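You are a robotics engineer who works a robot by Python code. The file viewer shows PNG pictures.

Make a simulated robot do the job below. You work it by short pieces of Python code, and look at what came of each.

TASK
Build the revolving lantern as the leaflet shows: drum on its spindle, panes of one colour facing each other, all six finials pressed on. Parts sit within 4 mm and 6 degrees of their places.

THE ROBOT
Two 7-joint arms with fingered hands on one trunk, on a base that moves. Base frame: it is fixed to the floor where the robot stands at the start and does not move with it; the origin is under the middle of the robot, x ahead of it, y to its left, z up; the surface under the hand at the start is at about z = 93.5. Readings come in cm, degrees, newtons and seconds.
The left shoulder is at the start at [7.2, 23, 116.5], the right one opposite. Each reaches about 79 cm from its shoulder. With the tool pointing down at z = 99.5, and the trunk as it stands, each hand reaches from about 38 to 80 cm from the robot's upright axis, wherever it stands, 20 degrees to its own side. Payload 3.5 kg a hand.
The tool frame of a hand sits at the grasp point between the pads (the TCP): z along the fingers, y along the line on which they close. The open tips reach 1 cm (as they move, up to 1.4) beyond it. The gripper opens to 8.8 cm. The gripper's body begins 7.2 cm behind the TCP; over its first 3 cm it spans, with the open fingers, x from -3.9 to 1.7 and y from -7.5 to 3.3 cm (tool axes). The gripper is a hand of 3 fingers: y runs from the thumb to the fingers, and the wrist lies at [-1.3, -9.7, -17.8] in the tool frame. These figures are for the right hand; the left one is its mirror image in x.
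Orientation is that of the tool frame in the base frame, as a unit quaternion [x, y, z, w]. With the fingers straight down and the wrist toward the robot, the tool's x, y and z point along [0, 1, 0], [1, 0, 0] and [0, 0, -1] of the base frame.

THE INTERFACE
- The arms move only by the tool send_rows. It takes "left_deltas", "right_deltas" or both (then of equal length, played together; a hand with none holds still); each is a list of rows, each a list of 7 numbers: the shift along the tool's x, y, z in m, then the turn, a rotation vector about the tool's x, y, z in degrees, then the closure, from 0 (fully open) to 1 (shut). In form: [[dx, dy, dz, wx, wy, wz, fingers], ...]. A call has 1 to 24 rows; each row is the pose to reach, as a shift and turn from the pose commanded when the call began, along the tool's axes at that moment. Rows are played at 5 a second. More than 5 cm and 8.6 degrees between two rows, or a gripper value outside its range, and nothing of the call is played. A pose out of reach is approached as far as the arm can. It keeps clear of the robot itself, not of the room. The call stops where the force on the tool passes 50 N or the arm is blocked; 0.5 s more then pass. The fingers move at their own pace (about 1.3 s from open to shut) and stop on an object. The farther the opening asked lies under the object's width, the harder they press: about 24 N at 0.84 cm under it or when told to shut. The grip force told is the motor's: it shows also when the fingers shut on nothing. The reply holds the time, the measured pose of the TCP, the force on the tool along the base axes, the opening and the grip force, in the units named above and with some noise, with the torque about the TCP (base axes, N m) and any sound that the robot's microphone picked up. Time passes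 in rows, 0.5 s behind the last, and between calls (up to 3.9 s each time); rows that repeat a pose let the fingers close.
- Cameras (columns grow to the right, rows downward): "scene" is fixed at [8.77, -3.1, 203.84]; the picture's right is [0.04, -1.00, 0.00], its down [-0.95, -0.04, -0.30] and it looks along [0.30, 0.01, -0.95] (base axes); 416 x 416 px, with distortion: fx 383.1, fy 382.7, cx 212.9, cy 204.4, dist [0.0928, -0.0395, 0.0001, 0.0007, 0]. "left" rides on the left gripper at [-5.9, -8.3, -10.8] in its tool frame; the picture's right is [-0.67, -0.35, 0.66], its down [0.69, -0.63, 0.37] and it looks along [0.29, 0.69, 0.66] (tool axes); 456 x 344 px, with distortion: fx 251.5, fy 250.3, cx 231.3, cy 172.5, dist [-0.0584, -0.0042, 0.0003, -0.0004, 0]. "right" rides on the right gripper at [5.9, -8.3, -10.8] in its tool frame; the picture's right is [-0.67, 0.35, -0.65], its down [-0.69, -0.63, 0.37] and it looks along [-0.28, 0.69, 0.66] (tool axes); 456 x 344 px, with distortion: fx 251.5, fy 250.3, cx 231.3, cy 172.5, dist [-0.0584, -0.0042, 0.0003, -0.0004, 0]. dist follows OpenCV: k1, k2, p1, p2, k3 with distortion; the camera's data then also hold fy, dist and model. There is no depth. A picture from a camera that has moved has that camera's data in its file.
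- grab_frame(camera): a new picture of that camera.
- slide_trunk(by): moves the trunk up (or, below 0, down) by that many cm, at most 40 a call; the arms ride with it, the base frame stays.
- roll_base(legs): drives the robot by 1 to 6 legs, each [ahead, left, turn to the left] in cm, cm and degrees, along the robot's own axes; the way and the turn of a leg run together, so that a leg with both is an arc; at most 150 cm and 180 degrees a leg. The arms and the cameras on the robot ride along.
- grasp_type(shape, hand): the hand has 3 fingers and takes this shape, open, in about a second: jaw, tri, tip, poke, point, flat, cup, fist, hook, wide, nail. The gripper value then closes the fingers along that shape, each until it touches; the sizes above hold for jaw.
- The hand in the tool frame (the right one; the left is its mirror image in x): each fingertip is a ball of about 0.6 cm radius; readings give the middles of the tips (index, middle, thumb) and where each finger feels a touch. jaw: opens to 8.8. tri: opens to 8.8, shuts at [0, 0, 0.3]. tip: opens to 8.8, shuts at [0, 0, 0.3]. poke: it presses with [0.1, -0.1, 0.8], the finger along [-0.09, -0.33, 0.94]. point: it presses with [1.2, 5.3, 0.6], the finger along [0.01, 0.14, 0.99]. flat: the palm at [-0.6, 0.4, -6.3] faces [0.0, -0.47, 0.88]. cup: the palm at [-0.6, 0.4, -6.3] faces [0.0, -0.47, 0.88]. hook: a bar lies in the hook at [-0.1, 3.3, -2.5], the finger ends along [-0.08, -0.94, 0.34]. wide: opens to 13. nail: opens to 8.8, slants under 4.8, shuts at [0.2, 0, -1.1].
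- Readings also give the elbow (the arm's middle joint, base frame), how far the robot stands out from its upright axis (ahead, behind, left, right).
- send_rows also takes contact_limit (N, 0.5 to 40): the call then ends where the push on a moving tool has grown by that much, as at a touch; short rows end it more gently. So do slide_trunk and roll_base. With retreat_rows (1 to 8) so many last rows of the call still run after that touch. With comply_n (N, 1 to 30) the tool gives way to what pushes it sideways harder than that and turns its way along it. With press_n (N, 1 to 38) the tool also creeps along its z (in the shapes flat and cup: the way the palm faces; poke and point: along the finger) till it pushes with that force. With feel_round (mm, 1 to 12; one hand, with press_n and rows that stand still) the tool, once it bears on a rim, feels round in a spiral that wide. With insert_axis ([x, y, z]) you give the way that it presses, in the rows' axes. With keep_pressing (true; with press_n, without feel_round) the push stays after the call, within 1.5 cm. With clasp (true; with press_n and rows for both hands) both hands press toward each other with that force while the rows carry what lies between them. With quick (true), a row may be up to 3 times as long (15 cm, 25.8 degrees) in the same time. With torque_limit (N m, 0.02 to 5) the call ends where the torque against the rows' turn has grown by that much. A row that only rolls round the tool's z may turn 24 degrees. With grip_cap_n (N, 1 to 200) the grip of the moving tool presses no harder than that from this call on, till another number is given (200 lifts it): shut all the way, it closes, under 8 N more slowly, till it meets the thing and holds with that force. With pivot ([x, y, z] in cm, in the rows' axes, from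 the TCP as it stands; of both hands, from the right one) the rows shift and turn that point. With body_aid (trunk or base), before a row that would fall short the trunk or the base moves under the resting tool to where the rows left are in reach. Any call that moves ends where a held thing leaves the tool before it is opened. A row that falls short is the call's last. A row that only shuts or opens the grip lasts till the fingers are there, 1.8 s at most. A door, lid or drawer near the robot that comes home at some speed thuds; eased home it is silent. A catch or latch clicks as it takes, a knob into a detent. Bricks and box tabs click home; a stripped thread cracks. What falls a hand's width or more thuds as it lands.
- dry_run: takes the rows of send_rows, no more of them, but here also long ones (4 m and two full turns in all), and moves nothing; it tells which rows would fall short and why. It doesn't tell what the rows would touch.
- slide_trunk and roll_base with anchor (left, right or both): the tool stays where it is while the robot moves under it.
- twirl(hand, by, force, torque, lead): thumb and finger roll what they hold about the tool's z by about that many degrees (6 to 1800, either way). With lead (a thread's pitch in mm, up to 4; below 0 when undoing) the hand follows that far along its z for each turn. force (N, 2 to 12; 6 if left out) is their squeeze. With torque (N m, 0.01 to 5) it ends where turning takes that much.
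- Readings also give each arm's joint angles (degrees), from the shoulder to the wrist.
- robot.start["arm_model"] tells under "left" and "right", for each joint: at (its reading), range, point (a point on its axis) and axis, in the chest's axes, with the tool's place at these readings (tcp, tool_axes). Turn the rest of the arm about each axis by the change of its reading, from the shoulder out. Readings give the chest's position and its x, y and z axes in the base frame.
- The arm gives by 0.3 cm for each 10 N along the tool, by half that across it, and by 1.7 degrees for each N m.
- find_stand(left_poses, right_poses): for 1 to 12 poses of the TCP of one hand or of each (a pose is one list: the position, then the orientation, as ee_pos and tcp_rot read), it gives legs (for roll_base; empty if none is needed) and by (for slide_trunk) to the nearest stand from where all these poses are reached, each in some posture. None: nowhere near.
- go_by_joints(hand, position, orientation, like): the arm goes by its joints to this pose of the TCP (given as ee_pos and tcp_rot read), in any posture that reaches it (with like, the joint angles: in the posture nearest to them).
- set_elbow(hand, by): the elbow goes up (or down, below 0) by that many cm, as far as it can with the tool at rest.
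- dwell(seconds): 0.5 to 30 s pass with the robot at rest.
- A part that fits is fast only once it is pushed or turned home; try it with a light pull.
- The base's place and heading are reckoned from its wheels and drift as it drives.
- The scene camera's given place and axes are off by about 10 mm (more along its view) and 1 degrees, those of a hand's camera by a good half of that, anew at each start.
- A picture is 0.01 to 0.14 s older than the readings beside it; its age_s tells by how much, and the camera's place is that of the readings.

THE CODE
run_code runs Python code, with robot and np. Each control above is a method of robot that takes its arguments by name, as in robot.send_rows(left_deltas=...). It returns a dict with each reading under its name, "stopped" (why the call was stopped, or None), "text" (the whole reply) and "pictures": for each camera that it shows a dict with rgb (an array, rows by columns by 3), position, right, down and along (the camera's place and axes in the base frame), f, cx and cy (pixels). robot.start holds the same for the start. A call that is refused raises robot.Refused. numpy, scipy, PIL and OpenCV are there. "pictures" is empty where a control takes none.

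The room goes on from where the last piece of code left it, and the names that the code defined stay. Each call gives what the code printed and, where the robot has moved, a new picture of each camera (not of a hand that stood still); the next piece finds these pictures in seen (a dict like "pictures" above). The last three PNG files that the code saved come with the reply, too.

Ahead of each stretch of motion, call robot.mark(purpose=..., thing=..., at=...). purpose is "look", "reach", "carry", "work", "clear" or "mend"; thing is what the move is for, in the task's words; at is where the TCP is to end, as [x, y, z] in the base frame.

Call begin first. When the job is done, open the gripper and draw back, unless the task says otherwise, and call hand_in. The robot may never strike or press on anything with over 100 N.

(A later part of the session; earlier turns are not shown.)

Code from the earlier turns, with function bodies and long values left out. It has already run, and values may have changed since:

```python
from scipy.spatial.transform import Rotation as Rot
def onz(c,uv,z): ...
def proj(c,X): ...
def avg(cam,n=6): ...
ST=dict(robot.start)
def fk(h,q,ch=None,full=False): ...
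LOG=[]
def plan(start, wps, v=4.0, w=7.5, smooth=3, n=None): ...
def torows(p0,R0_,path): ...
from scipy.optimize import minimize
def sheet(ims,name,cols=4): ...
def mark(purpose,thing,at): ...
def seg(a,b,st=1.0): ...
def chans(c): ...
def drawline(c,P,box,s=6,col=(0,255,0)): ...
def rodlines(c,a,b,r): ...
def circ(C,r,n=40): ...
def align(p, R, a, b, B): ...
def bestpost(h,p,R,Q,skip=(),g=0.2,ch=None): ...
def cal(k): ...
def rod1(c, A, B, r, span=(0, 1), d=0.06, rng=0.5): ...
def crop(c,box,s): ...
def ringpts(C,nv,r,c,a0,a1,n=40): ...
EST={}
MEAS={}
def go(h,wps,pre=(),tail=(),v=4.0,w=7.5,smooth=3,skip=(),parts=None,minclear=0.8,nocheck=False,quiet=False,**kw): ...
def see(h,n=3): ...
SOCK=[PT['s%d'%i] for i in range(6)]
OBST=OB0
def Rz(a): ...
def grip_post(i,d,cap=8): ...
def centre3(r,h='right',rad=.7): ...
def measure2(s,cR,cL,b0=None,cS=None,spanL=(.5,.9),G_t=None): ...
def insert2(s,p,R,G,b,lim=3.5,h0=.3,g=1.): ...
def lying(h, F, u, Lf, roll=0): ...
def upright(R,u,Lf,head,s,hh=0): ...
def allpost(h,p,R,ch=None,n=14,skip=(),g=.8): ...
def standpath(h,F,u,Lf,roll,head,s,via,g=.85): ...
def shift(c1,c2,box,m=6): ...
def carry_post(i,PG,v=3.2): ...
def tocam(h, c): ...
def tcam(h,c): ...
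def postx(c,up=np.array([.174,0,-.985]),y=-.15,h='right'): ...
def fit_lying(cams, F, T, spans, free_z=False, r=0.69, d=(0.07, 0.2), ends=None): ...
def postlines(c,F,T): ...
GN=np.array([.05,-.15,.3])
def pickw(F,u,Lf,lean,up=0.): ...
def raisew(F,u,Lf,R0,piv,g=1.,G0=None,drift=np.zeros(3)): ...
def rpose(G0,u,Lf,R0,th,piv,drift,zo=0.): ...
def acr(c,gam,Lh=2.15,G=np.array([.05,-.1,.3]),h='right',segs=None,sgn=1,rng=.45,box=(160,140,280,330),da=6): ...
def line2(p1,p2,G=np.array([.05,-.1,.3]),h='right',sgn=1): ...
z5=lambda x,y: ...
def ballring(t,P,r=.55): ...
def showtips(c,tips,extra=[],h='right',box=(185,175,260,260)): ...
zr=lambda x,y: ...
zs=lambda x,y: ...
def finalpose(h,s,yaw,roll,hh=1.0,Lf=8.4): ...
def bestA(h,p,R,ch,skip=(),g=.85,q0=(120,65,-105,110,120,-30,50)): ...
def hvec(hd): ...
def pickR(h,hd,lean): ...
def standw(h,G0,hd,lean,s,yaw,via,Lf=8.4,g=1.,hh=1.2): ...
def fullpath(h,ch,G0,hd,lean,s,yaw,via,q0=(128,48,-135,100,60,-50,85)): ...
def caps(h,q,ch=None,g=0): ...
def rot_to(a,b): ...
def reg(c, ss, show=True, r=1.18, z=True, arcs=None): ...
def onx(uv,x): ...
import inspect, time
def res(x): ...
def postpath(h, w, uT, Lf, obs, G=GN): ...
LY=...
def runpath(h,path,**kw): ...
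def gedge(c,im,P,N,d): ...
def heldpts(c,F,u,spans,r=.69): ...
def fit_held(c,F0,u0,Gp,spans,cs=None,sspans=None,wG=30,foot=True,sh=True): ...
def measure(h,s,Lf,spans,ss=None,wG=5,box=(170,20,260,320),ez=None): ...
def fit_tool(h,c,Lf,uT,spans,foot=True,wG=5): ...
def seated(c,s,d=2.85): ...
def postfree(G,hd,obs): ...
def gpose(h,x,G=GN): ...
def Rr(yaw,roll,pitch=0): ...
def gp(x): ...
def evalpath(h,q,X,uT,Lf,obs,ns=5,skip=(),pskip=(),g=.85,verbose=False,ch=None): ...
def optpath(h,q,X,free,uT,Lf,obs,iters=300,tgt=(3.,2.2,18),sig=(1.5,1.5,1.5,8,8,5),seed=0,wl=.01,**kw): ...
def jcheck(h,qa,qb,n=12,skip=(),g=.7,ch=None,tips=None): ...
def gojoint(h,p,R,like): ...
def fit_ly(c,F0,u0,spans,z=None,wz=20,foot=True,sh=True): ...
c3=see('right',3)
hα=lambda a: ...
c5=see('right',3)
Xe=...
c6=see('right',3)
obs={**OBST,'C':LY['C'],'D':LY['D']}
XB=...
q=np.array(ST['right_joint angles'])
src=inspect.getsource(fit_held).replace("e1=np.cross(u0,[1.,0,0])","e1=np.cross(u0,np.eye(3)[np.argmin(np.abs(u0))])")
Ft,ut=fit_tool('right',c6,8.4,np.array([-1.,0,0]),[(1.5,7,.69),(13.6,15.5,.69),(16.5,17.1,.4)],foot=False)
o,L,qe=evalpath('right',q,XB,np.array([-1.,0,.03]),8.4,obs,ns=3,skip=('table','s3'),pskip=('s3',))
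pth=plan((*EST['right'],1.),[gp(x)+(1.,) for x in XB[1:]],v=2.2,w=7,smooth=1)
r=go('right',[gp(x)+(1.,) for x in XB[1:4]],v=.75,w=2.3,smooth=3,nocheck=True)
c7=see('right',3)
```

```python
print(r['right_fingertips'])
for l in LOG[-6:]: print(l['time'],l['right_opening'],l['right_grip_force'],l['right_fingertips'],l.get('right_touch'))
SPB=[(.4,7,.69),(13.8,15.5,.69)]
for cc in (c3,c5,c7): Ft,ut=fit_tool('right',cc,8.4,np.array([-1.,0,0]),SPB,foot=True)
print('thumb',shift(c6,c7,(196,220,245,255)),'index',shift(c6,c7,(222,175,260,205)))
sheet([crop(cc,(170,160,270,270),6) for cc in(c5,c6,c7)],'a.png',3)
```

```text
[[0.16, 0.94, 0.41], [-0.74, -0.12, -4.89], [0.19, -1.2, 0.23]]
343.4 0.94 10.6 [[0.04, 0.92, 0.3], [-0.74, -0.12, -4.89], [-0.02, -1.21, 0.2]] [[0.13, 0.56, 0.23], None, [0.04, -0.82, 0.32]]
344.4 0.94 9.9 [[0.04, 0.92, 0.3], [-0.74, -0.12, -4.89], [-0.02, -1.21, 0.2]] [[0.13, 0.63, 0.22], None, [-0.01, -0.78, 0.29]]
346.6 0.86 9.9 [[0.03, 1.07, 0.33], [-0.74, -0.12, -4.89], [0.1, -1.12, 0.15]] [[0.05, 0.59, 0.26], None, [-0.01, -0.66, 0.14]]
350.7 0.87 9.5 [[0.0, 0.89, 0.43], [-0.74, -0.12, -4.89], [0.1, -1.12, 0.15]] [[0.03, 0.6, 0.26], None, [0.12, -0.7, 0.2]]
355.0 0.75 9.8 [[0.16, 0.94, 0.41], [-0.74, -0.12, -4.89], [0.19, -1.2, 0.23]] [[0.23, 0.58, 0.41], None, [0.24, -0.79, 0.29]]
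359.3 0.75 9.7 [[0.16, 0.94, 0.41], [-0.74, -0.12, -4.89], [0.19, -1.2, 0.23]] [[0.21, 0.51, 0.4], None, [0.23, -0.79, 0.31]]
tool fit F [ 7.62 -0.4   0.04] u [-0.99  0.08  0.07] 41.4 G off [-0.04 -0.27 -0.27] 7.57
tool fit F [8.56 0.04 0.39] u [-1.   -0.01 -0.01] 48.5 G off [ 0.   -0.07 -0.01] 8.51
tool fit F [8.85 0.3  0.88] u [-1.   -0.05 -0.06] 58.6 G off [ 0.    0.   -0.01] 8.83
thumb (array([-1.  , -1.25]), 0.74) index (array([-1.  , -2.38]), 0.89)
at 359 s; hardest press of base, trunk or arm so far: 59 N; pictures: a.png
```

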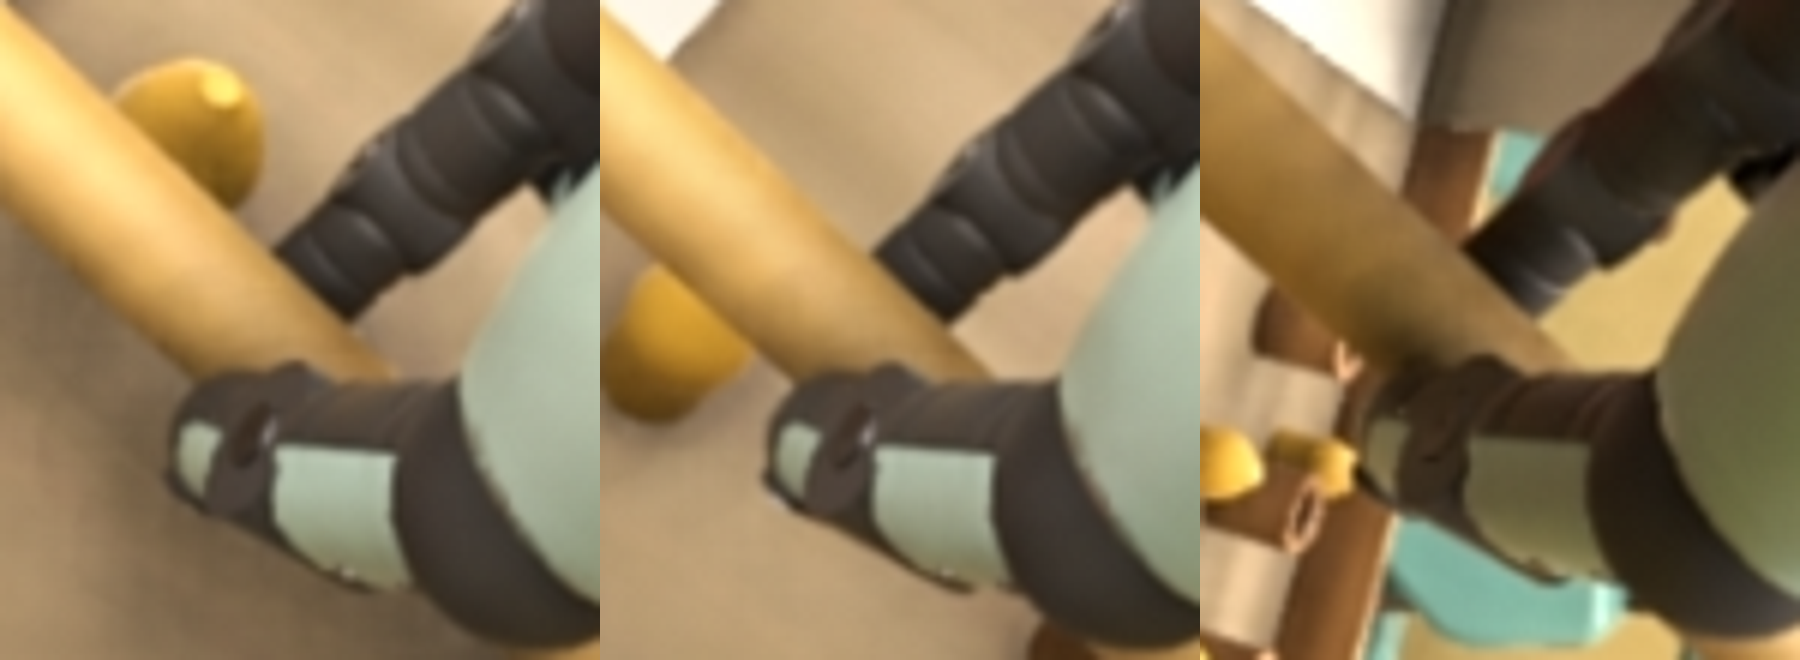

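```python
r=go('right',[gp(x)+(1.,) for x in XB[4:]],v=.7,w=2.1,smooth=3,nocheck=True)
c8=see('right',4);print(r['right_joint angles'],r['right_fingertips']);cs=cal('S');cs['rgb']=avg('scene',6)['rgb']
sheet([crop(c8,(20,40,380,344),3),crop(cs,(150,160,220,240),11)],'a.png',2)
```

```text
t 367.3 stop: - | at [ 36.69   9.01 109.19] err [-0.03  0.02  0.13] F [-1.0, 0.3, 0.0] open 0.98 gf 10.0 touch [[0.03, 0.63, 0.35], None, [0.07, -0.8, 0.26]]
[135.6, 29.3, -118.6, 124.8, 50.2, -104.5, 84.9] [[0.09, 0.93, 0.28], [-0.74, -0.12, -4.89], [0.15, -1.22, 0.23]]
at 367 s; hardest press of base, trunk or arm so far: 59 N; pictures: scene, right
```

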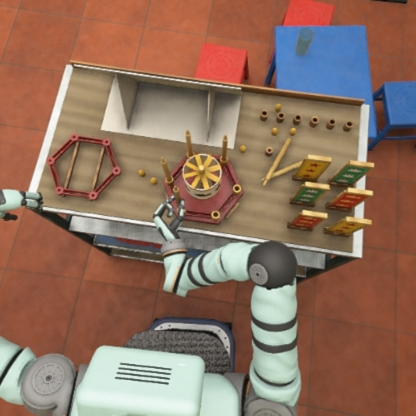

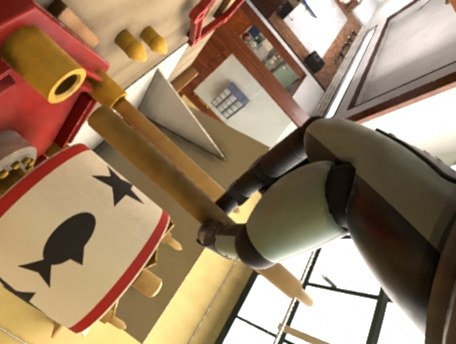

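```python
p,R=MEAS['right']
cr,e=reg(c8,[3],arcs=[None])
Gp=p-e+R@np.array([.15,-.12,.33])
F,u,s,L=fit_held(cr,Gp-[0,0,8.6],np.array([0,0,1.]),Gp,[(.3,7,.69),(13.8,15.5,.69),(16.4,17.2,.4)],wG=20,sh=False)
print('foot-sock',F-SOCK[3],'tilt',np.degrees(u[:2]),s,'G off',Gp-F-u*((Gp-F)@u),(Gp-F)@u)
sk=[circ(SOCK[3],1.18),circ(SOCK[3],.78)]+rodlines(cr,SOCK[3],SOCK[3]-[0,0,2.8],1.18)
sheet([drawline(cr,L+sk,(0,20,180,200),6),drawline(cs,postlines(cs,F,F+u*18.15)+[circ(F+u*15.85,.69),circ(F,.69),circ(SOCK[3],1.18)],(160,180,200,225),20)],'a.png',2)
```

```text
reg [-0.26  0.16 -0.07] 16.3
foot-sock [0.54 0.04 1.74] tilt [-1.8  -0.93] 50.42994586196395 G off [-0.01 -0.02 -0.  ] 8.553420741340231
at 367 s; hardest press of base, trunk or arm so far: 59 N; pictures: none, as the robot has not moved
```

```python
sheet([drawline(cr,L+sk,(0,20,180,200),5),drawline(cs,postlines(cs,F,F+u*18.15)+[circ(F+u*15.85,.69),circ(F,.69),circ(SOCK[3],1.18)],(160,180,200,225),20)],'a.png',2)
print(cr['position'])
```

```text
[ 23.48   5.34 104.06]
at 367 s; hardest press of base, trunk or arm so far: 59 N; pictures: a.png
```

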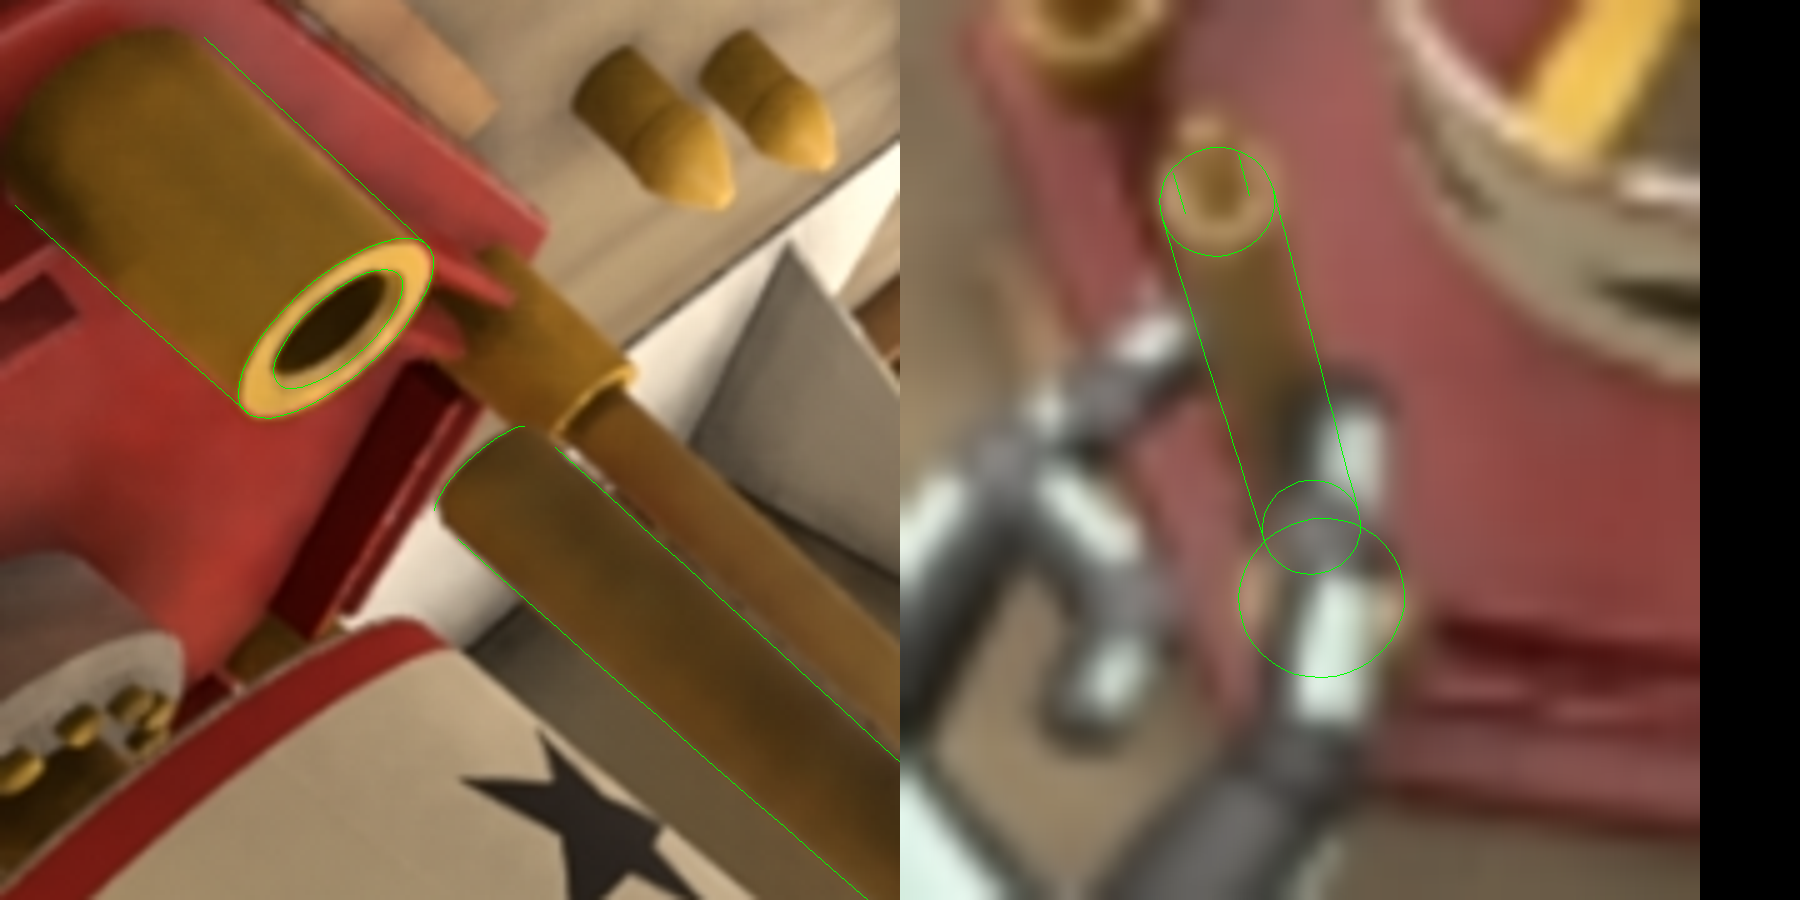

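```python
cl=see('left',6)
print(cl['position'],cl['along'],proj(cl,[SOCK[3],F,F+u*18]))
sheet([drawline(cl,postlines(cl,F,F+u*18.15)+[circ(SOCK[3],1.18)],(0,0,456,344),3)],'a.png',1)
```

```text
[ 19.01  45.05 132.13] [ 0.58 -0.48 -0.66] [[272.42 100.7 ]
 [265.22  97.31]
 [199.52  28.39]]
at 367 s; hardest press of base, trunk or arm so far: 59 N; pictures: a.png
```

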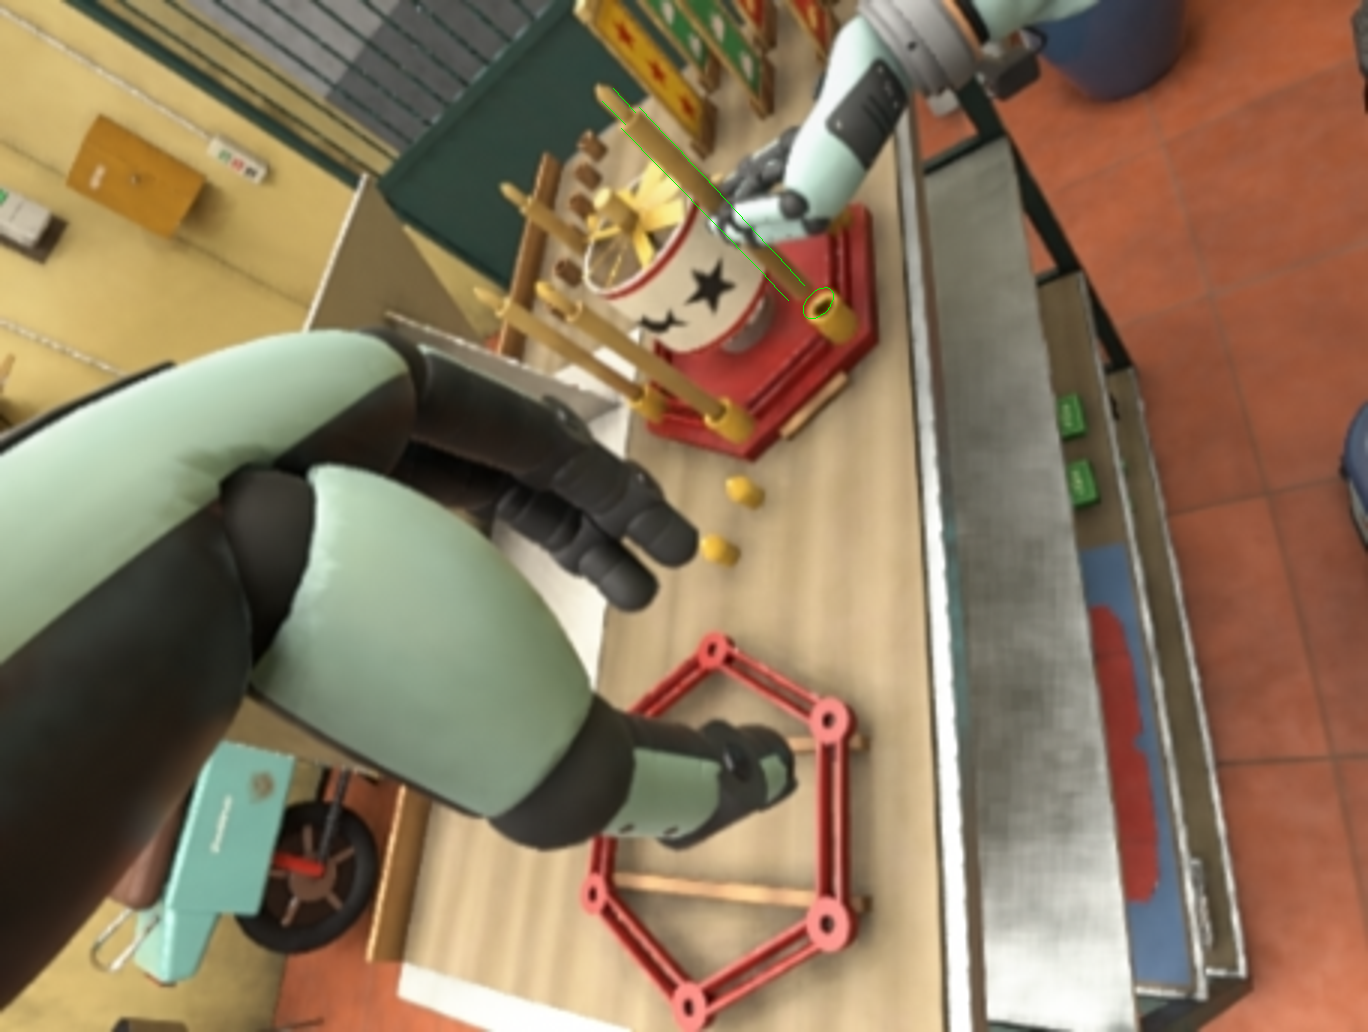

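```python
def regsock(c,s,d=.12,rng=.5):
    # shift across the view so that the socket's rim and sides fit
    im=chans(c);X=SOCK[s];v=X-c['position'];v/=np.linalg.norm(v);a=np.cross(v,[0,0,1.]);a/=np.linalg.norm(a);b=np.cross(a,v);z=np.array([0,0,1.])
    def parts(x):
        Y=X+a*x[0]+b*x[1];P,U=ringpts(Y,z,1.18,c,100,260,16);P2,U2=ringpts(Y,z,.76,c,-180,180,24)
        return heldpts(c,Y,-z,[(0,2.2,1.18)])+[ringpts(Y,z,1.18,c,-80,80,16),(P2,U2)]
    f=lambda x:-sum(gedge(c,im,P,N,d).mean() for P,N in parts(x))
    g=np.arange(-rng,rng+.01,.1);x0=np.array(min(([i,j] for i in g for j in g),key=f))
    x=minimize(f,x0,method='Nelder-Mead',options=dict(initial_simplex=np.r_[[x0],x0+np.eye(2)*.05],xatol=2e-3)).x
    o=dict(c);e=a*x[0]+b*x[1];o['position']=c['position']-e;return o,e
clr,el=regsock(cl,3);print(el)
n,x,s=rod1(clr,F+u*15.5,F+u*.2,.69,span=(0,1),d=.12);print(n,x,s)
n1,x1,s=rod1(clr,F+u*5,F+u*.2,.69,span=(0,1),d=.12);print(x1,s)
n1,x2,s=rod1(clr,F+u*15.5,F+u*10.5,.69,span=(0,1),d=.12);print(x2,s)
sk2=[circ(SOCK[3],1.18),circ(SOCK[3],.76)]+rodlines(clr,SOCK[3],SOCK[3]-[0,0,2.8],1.18)
sheet([drawline(clr,rodlines(clr,F+u*15.5+n*x[0],F+n*x[1],.69)+[circ(F+n*x[1],.69)]+sk2,(190,20,295,120),12)],'a.png',1)
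```

```text
[-0.11  0.22 -0.3 ]
[-0.9  -0.43 -0.04] [-0.03  0.34] 10.863315907405816
[0.28 0.3 ] 9.915807646389808
[-0.05  0.14] 12.97359298544615
at 367 s; hardest press of base, trunk or arm so far: 59 N; pictures: a.png
```

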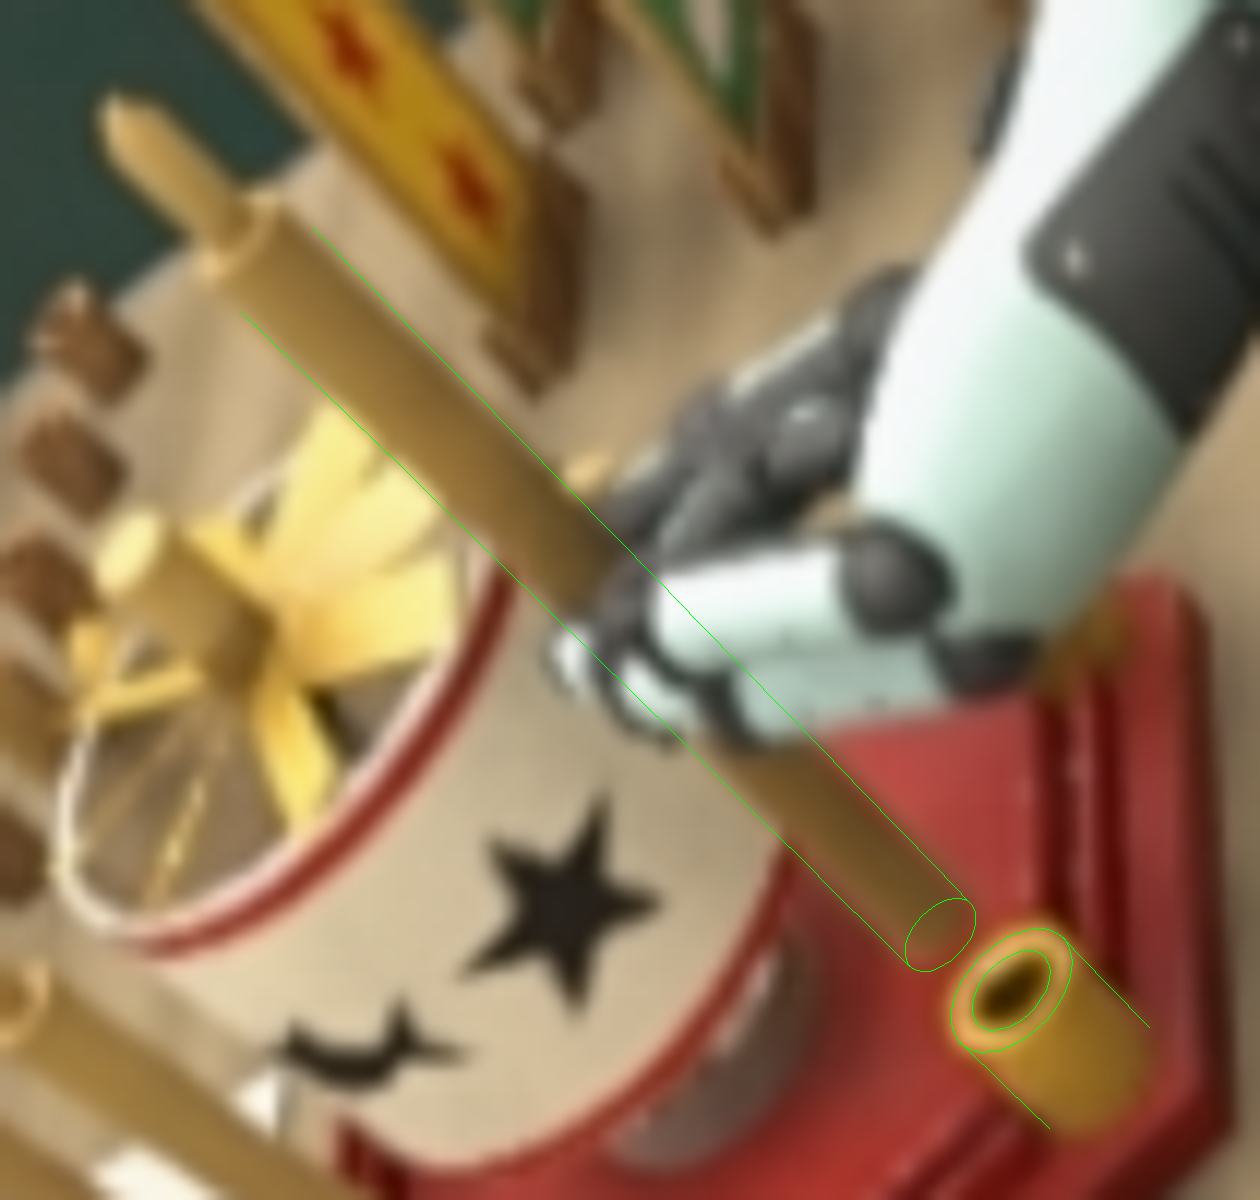

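```python
def fit_multi(cams,F0,u0,Gp,wG=5,n=5):
    # cams: (cam,spans,d,foot,weight)
    ims=[chans(c[0]) for c in cams];e1=np.cross(u0,np.eye(3)[np.argmin(np.abs(u0))]);e1/=np.linalg.norm(e1);e2=np.cross(u0,e1)
    def FU(x):
        u=u0+e1*x[3]/16+e2*x[4]/16;u/=np.linalg.norm(u);return F0+x[:3],u
    def parts(x,k):
        c,sp,d,foot,w=cams[k];F,u=FU(x);o=heldpts(c,F,u,sp)
        if foot:
            P,N=ringpts(F,u,.66,c,-60,60,16);v=P-c['position'];v/=np.linalg.norm(v,axis=1)[:,None];N=N-u;N=N-v*np.sum(N*v,1)[:,None];N/=np.linalg.norm(N,axis=1)[:,None];o.append((P,N))
        return o
    def f(x,m):
        F,u=FU(x);s=sum(cams[k][4]*gedge(cams[k][0],ims[k],P,N,cams[k][2]*m).mean() for k in range(len(cams)) for P,N in parts(x,k))
        v=Gp-F;v-=u*(v@u);return -s+wG*(v@v)
    best=None;rng=np.random.default_rng(0)
    for i in range(n):
        x=rng.normal(0,.08,5)*(i>0)
        for m in (1.6,1):
            s=minimize(f,x,args=(m,),method='Nelder-Mead',options=dict(initial_simplex=np.r_[[x],x+np.eye(5)*.07*m],xatol=4e-3,fatol=2e-3,maxfev=400));x=s.x
        if best is None or s.fun<best.fun: best=s
    F,u=FU(best.x);return F,u,[[P for P,N in parts(best.x,k)] for k in range(len(cams))]
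spR=[(.3,3.5,.69),(3.5,7,.69),(13.8,15.5,.69)];spL=[(.2,4.5,.69),(10.5,15.5,.69)]
F1=F+np.array([-.32,-.08,.07]);u1=F+u*16-F1;u1/=np.linalg.norm(u1)
F,u,LL=fit_multi([(cr,spR,.07,True,1),(clr,spL,.12,False,2)],F1,u1,Gp,wG=3);print(F-SOCK[3],np.degrees(u[:2]),Gp-F-u*((Gp-F)@u),(Gp-F)@u)
pe=p-e;Ft=R.T@(F-pe);ut=R.T@u
EST['right']=(pe,R);pn,Rn=align(pe,R,F+u*8,F,SOCK[3]+[0,0,.55])
r=go('right',[(pn,Rn,1.)],v=.35,w=1.,smooth=2,nocheck=True)
def remeasure(s,Ft,ut):
    c=see('right',4);cl=see('left',6);p,R=MEAS['right'];cr,e=reg(c,[s]);clr,el=regsock(cl,s);pe=p-e
    F,u,LL=fit_multi([(cr,spR,.07,True,1),(clr,spL,.12,False,2)],pe+R@Ft,R@ut,pe+R@(Ft+ut*8.5),wG=3,n=3)
    print('pred',pe+R@Ft-SOCK[s],np.degrees((R@ut)[:2]),'fit',F-SOCK[s],np.degrees(u[:2]))
    return pe,R,F,u,cr,clr,LL
pe,R,F,u,cr,clr,LL=remeasure(3,Ft,ut)
sheet([drawline(cr,LL[0]+sk,(20,40,180,200),5),drawline(clr,LL[1]+sk2,(235,65,295,120),14)],'a.png',2)
```

```text
[ 0.2  -0.05  1.82] [-0.46 -0.57] [0.13 0.01 0.  ] 8.467927026727192
 t 368.8 stop: - | at [ 36.48   8.97 107.77] err [-0.33 -0.01 -0.22] F [1.1, -0.6, -0.4] open 0.97 gf 10.4 touch [[0.07, 0.55, 0.4], None, [0.11, -0.83, 0.26]]
  reg [-0.22  0.18 -0.16] 12.9
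pred [-0.12 -0.19  0.49] [ 0.06 -0.02] fit [ 0.05 -0.11  0.42] [-0.1  -0.24]
at 369 s; hardest press of base, trunk or arm so far: 59 N; pictures: scene, right, a.png
```

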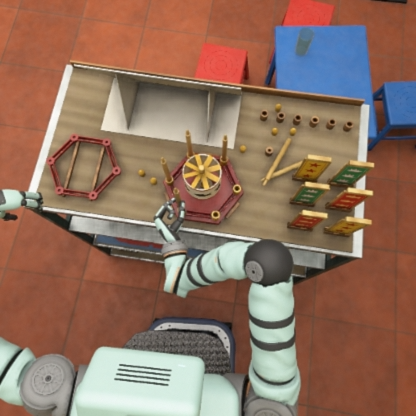

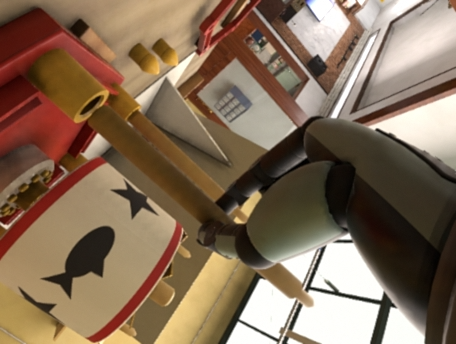

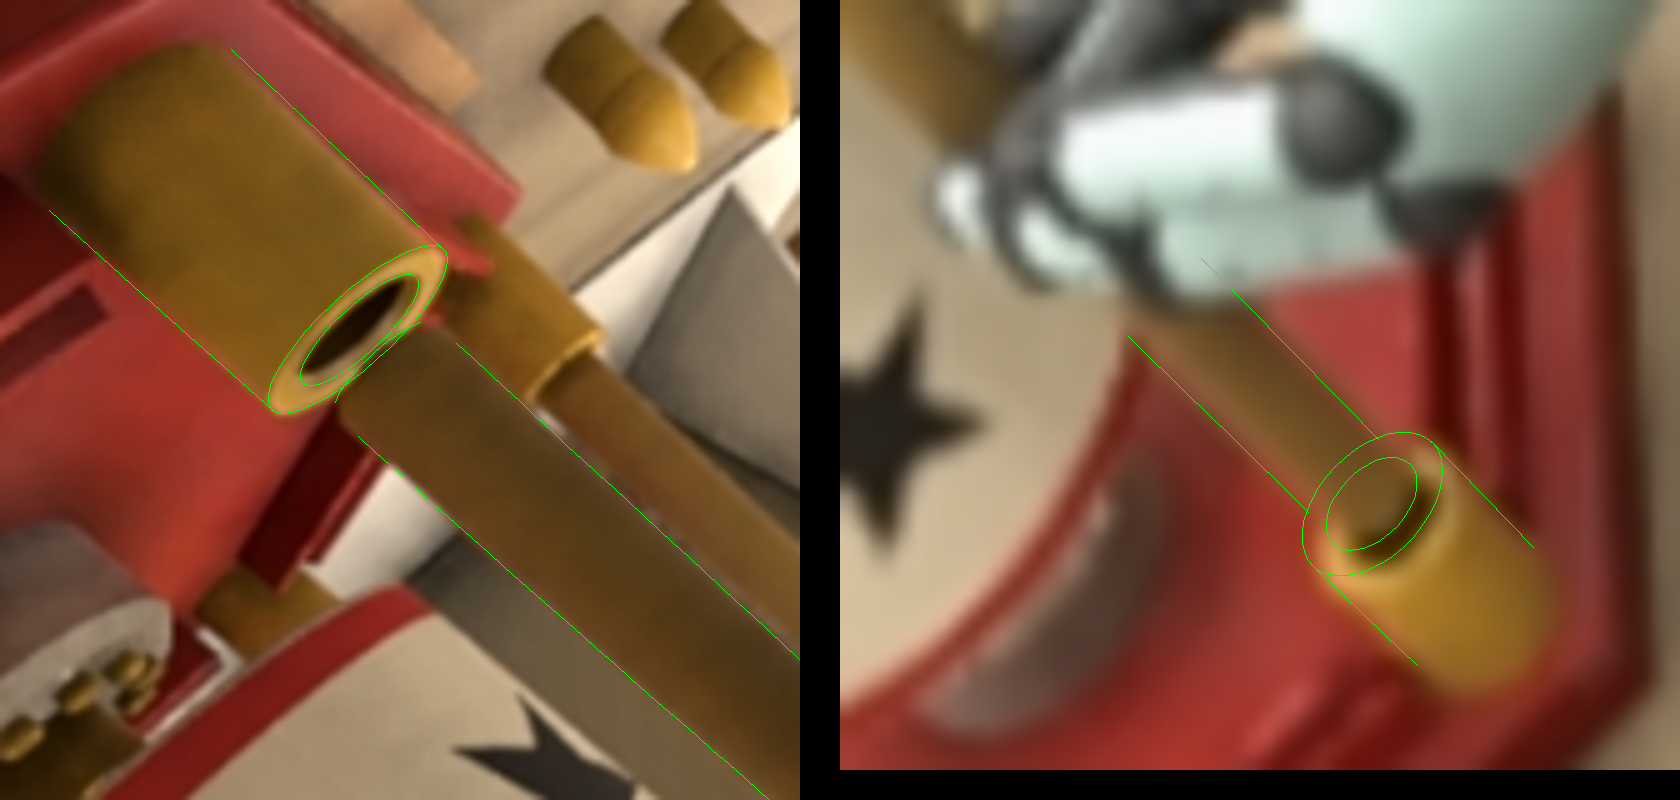

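```python
EST['right']=(pe,R);d=np.r_[(SOCK[3]-F)[:2]*.9,0];h0=.47
mark('work','post',pe-[0,0,h0+1.4])
r=go('right',[(pe+d-[0,0,.2],R,1.,.15),(pe+d-[0,0,h0+.5],R,1.,.2),(pe+d-[0,0,h0+1.45],R,1.,.3)],smooth=1,nocheck=True,contact_limit=2.)
c9=see('right',3);cl=see('left',4);print(MEAS['right'][0],r['right_fingertips'])
sheet([crop(c9,(20,40,340,330),3),crop(cl,(190,20,295,120),8)],'a.png',2)
```

```text
t 370.9 stop: - | at [ 36.39   9.16 105.88] err [-0.27  0.26 -0.13] F [0.8, 0.8, 0.2] open 1.0 gf 9.7 touch [[0.07, 0.6, 0.34], None, [0.01, -0.81, 0.15]]
[ 36.39   9.16 105.88] [[0.09, 0.93, 0.28], [-0.74, -0.12, -4.89], [-0.02, -1.24, 0.16]]
at 371 s; hardest press of base, trunk or arm so far: 59 N; pictures: scene, right, a.png
```

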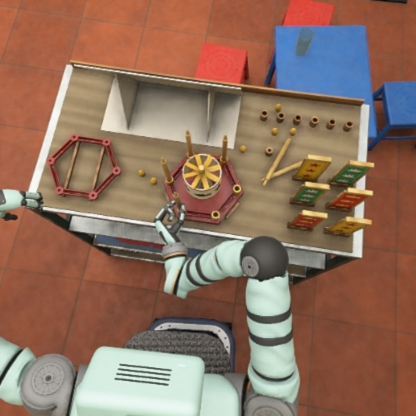

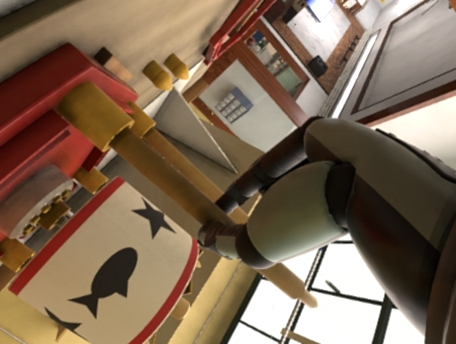

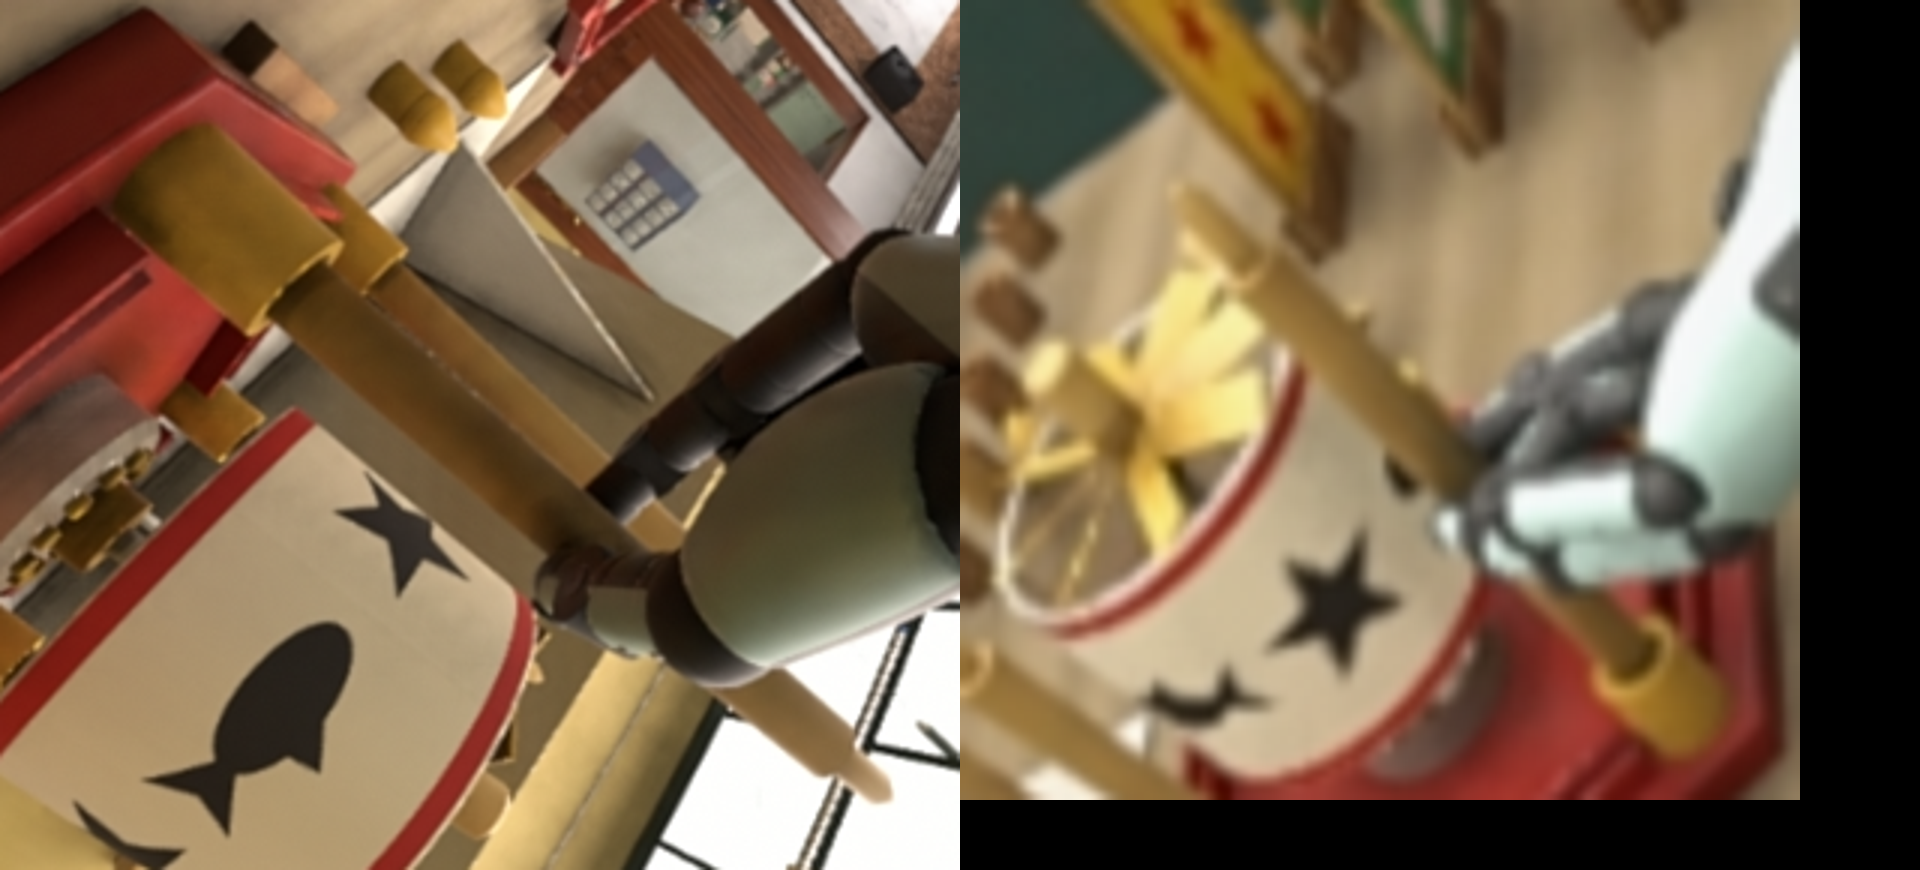

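```python
p,R=EST['right'];z0=MEAS['right'][0][2]
r=go('right',[(p-[0,0,1.7],R,1.)],v=.3,smooth=1,nocheck=True,contact_limit=2.)
print('depth',1.45+z0-MEAS['right'][0][2])
p,R=EST['right'];mark('clear','post',p)
r=go('right',[(p,R,.85)],tail=(.72,.66,.66),smooth=1,nocheck=True)
c9=see('right',3);cl=see('left',6);cl['position']=cl['position']-el;cs=cal('S');cs['rgb']=avg('scene',6)['rgb']
OBST['q3']=seg(SOCK[3],SOCK[3]+[0,0,15.5])
sheet([drawline(cl,sum([seated(cl,k,2.6) for k in range(4)],[]),(145,20,295,160),6),crop(cs,(230,115,330,215),9)],'a.png',2)
```

```text
t 372.9 stop: stopped in row 6 (right hand): the force on the tool changed by as much as  | at [ 36.48   9.2  104.55] err [-0.08  0.22  0.29] F [0.2, 0.5, -0.2] open 1.0 gf 10.0 touch [[0.19, 0.64, 0.3], None, [0.16, -0.74, 0.22]]
depth 2.776918977410986
 t 374.8 stop: - | at [ 36.48   9.2  104.55] err [-0.1   0.1  -0.05] F [-0.2, -0.7, 0.8] open 2.9 gf 0.0 touch None
at 375 s; hardest press of base, trunk or arm so far: 59 N; pictures: scene, right, a.png
```

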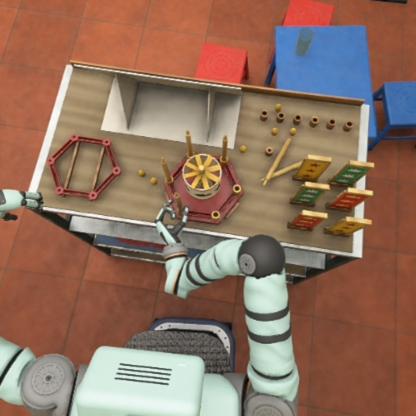

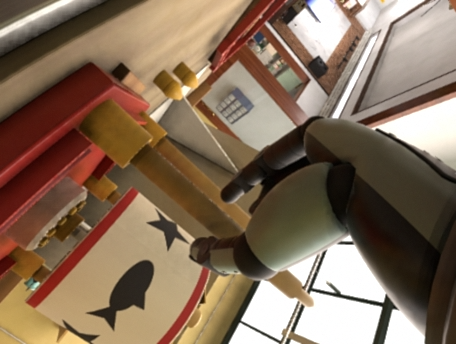

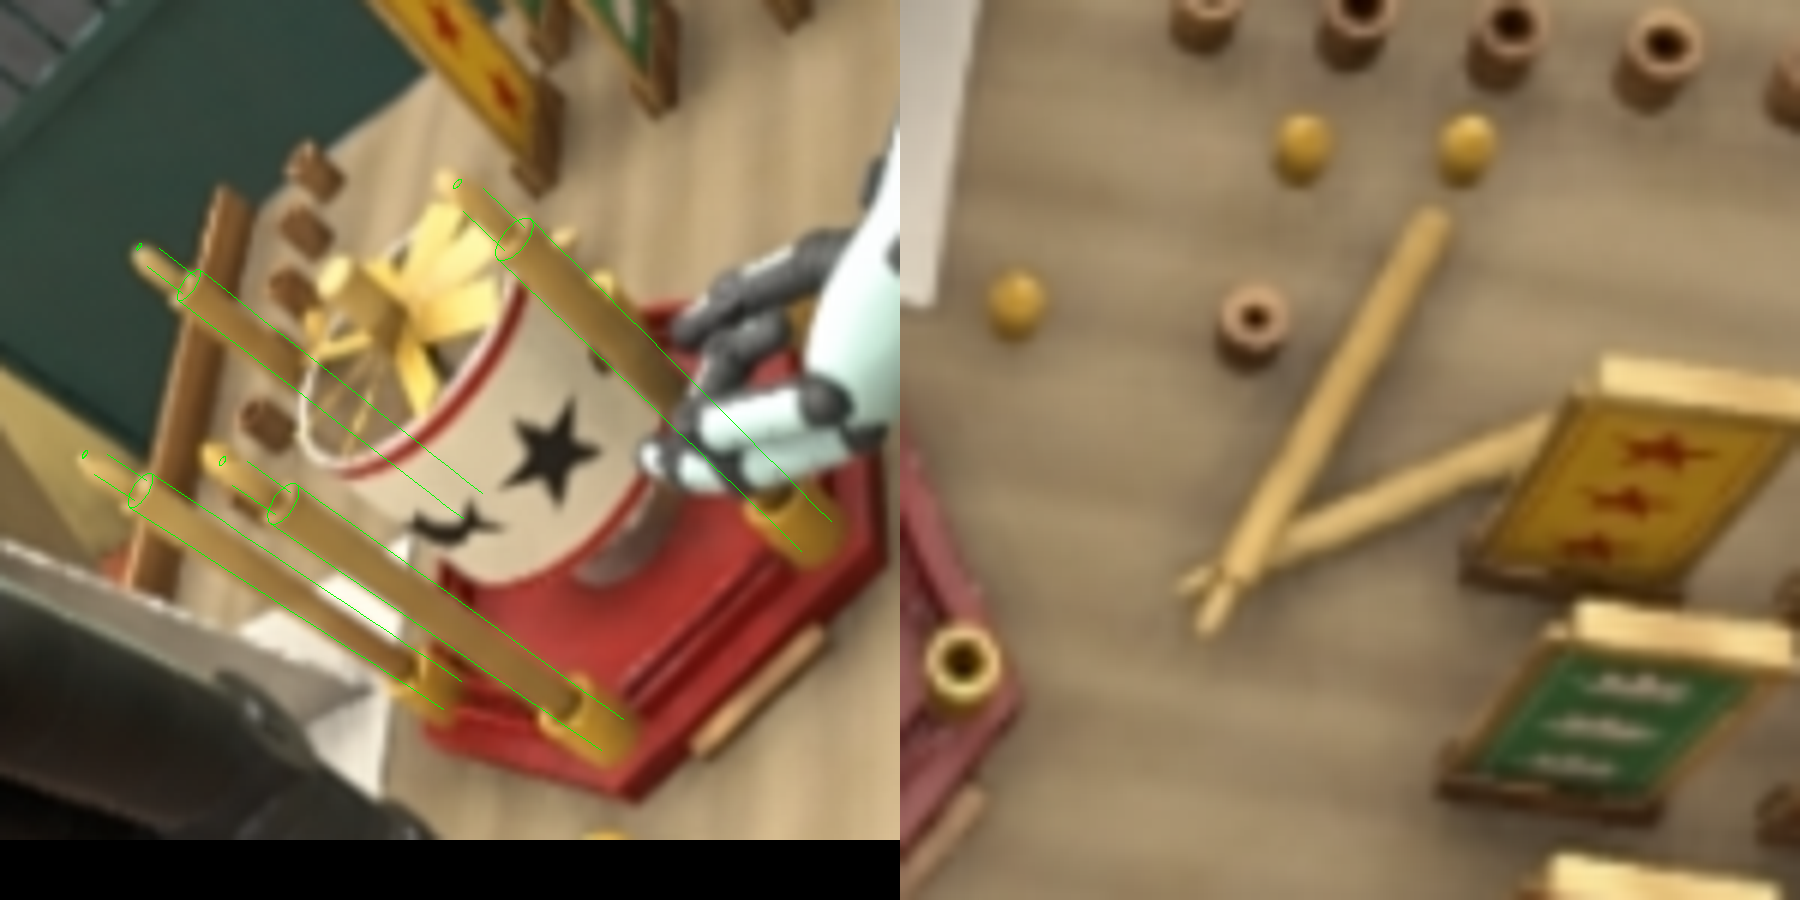

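```python
px=lambda a:np.array(a,float)/9+[130,115]-.45
Fd=onz(cs,px([[1436,215]]),95.2)[0];Td=onz(cs,px([[1203,632]]),96.75)[0];Tc=onz(cs,px([[1180,591]]),95.15)[0];Mc=onz(cs,px([[1520,440]]),95.15)[0]
print(Fd,Td,np.linalg.norm(Td-Fd),Tc,Mc)
uD=(Td-Fd)/np.linalg.norm(Td-Fd);hD=np.degrees(np.arctan2(uD[1],uD[0]));print(uD,hD)
_caps0=caps
def caps(h,q,ch=None,g=0):
    d=_caps0(h,q,ch,g)
    if ST.get(h+'_shape')=='tip':
        p,R=fk(h,q,ch);s=np.array([1 if h=='right' else -1,1,1]);T=lambda v:p+R@(np.array(v,float)*s);o=4.4*(1-g)+.6
        d['fing']=(T([.3,3.7,-6.1]),T([.2,max(o+1.5,3.9),-2.6]),1.3);d['fing2']=(T([.2,max(o+1.5,3.9),-2.6]),T([0,o,.3]),.85)
        d['cam']=(d['cam'][0],d['cam'][1],1.8)
    return d
def pk(h,hd,lean,pit): return Rot.from_rotvec(hvec(hd)*np.radians(pit)).as_matrix()@pickR(h,hd,lean)
Rt=pk('right',hD,0,20);print('wrist',Rt@[-1.3,-9.7,-17.8])
OBST['C']=LY['C']
t0=time.time()
for Lf in(8.3,9.2,11):
  for lean in(30,45,58):
    for pit in(-15,-30):
        R=pk('right',hD,lean,pit)
        if (R@[-1.3,-9.7,-17.8])[2]<(pk('right',hD,lean,-pit)@[-1.3,-9.7,-17.8])[2]: R=pk('right',hD,lean,-pit)
        p=Fd+uD*Lf-R@GN;b=bestpost('right',p,R,np.array([115,60,-115,90,100,-40,10.]),skip=('table','C'),g=.75)
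        print(Lf,lean,pit,b and (b[0],b[1].round().tolist(),b[2],b[3]))
```

```text
[ 62.51 -22.7   95.2 ] [ 46.36 -14.86  96.75] 18.023354307325917 [ 48.35 -14.25  95.15] [ 54.34 -25.54  95.15]
[-0.9   0.44  0.09] 154.0925692220887
wrist [-0.15 -3.29 20.04]
8.3 30 -15 (np.float64(-1.1), [117.0, 46.0, -139.0, 61.0, 162.0, -32.0, -65.0], (np.float64(-1.1), 'fore2', 'G1'), 2)
8.3 30 -30 (np.float64(2.6), [115.0, 39.0, -136.0, 52.0, 149.0, -49.0, -49.0], (np.float64(0.9), 'fing2', 'hs'), 11)
8.3 45 -15 (np.float64(-0.8), [122.0, 47.0, -145.0, 76.0, 118.0, -8.0, -39.0], (np.float64(-0.8), 'fore2', 'R1'), 2)
8.3 45 -30 (np.float64(1.7), [119.0, 45.0, -135.0, 70.0, 111.0, -31.0, -32.0], (np.float64(1.2), 'fing2', 'hs'), 12)
8.3 58 -15 (np.float64(-2.6), [122.0, 49.0, -145.0, 85.0, 11.0, -17.0, 63.0], (np.float64(-2.6), 'fore2', 'R1'), 2)
8.3 58 -30 (np.float64(0.5), [123.0, 44.0, -145.0, 81.0, 63.0, -20.0, 8.0], (np.float64(0.7), 'fore2', 'R1'), 2)
9.2 30 -15 (np.float64(-0.9), [120.0, 46.0, -141.0, 65.0, 162.0, -30.0, -64.0], (np.float64(-0.9), 'fore2', 'G1'), 2)
9.2 30 -30 (np.float64(2.7), [115.0, 42.0, -129.0, 56.0, 139.0, -50.0, -42.0], (np.float64(1.4), 'fing2', 'hs'), 18)
9.2 45 -15 (np.float64(-0.8), [123.0, 48.0, -145.0, 79.0, 102.0, -8.0, -24.0], (np.float64(-0.8), 'fore2', 'R1'), 2)
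9.2 45 -30 (np.float64(2.0), [120.0, 45.0, -136.0, 73.0, 108.0, -30.0, -28.0], (np.float64(1.6), 'fing2', 'hs'), 11)
9.2 58 -15 (np.float64(-2.1), [123.0, 50.0, -145.0, 87.0, 13.0, -19.0, 62.0], (np.float64(-2.1), 'fore2', 'R1'), 2)
9.2 58 -30 (np.float64(0.6), [122.0, 47.0, -141.0, 84.0, 62.0, -24.0, 7.0], (np.float64(0.6), 'fore2', 'R1'), 6)
11 30 -15 (np.float64(-0.4), [124.0, 46.0, -145.0, 71.0, 162.0, -25.0, -64.0], (np.float64(-0.4), 'fore2', 'G1'), 2)
11 30 -30 (np.float64(3.4), [118.0, 44.0, -131.0, 64.0, 135.0, -48.0, -38.0], (np.float64(2.8), 'fing2', 'hs'), 16)
11 45 -15 (np.float64(-0.7), [125.0, 49.0, -145.0, 85.0, 76.0, -9.0, 3.0], (np.float64(-0.7), 'fore2', 'R1'), 2)
11 45 -30 (np.float64(2.2), [123.0, 46.0, -138.0, 79.0, 102.0, -30.0, -21.0], (np.float64(2.5), 'fore2', 'R1'), 9)
11 58 -15 (np.float64(-1.1), [124.0, 51.0, -145.0, 92.0, 15.0, -23.0, 61.0], (np.float64(-1.1), 'fore2', 'R1'), 2)
11 58 -30 (np.float64(1.4), [124.0, 47.0, -141.0, 89.0, 58.0, -27.0, 14.0], (np.float64(1.4), 'fore2', 'R1'), 6)
at 375 s; hardest press of base, trunk or arm so far: 59 N; pictures: none, as the robot has not moved
```

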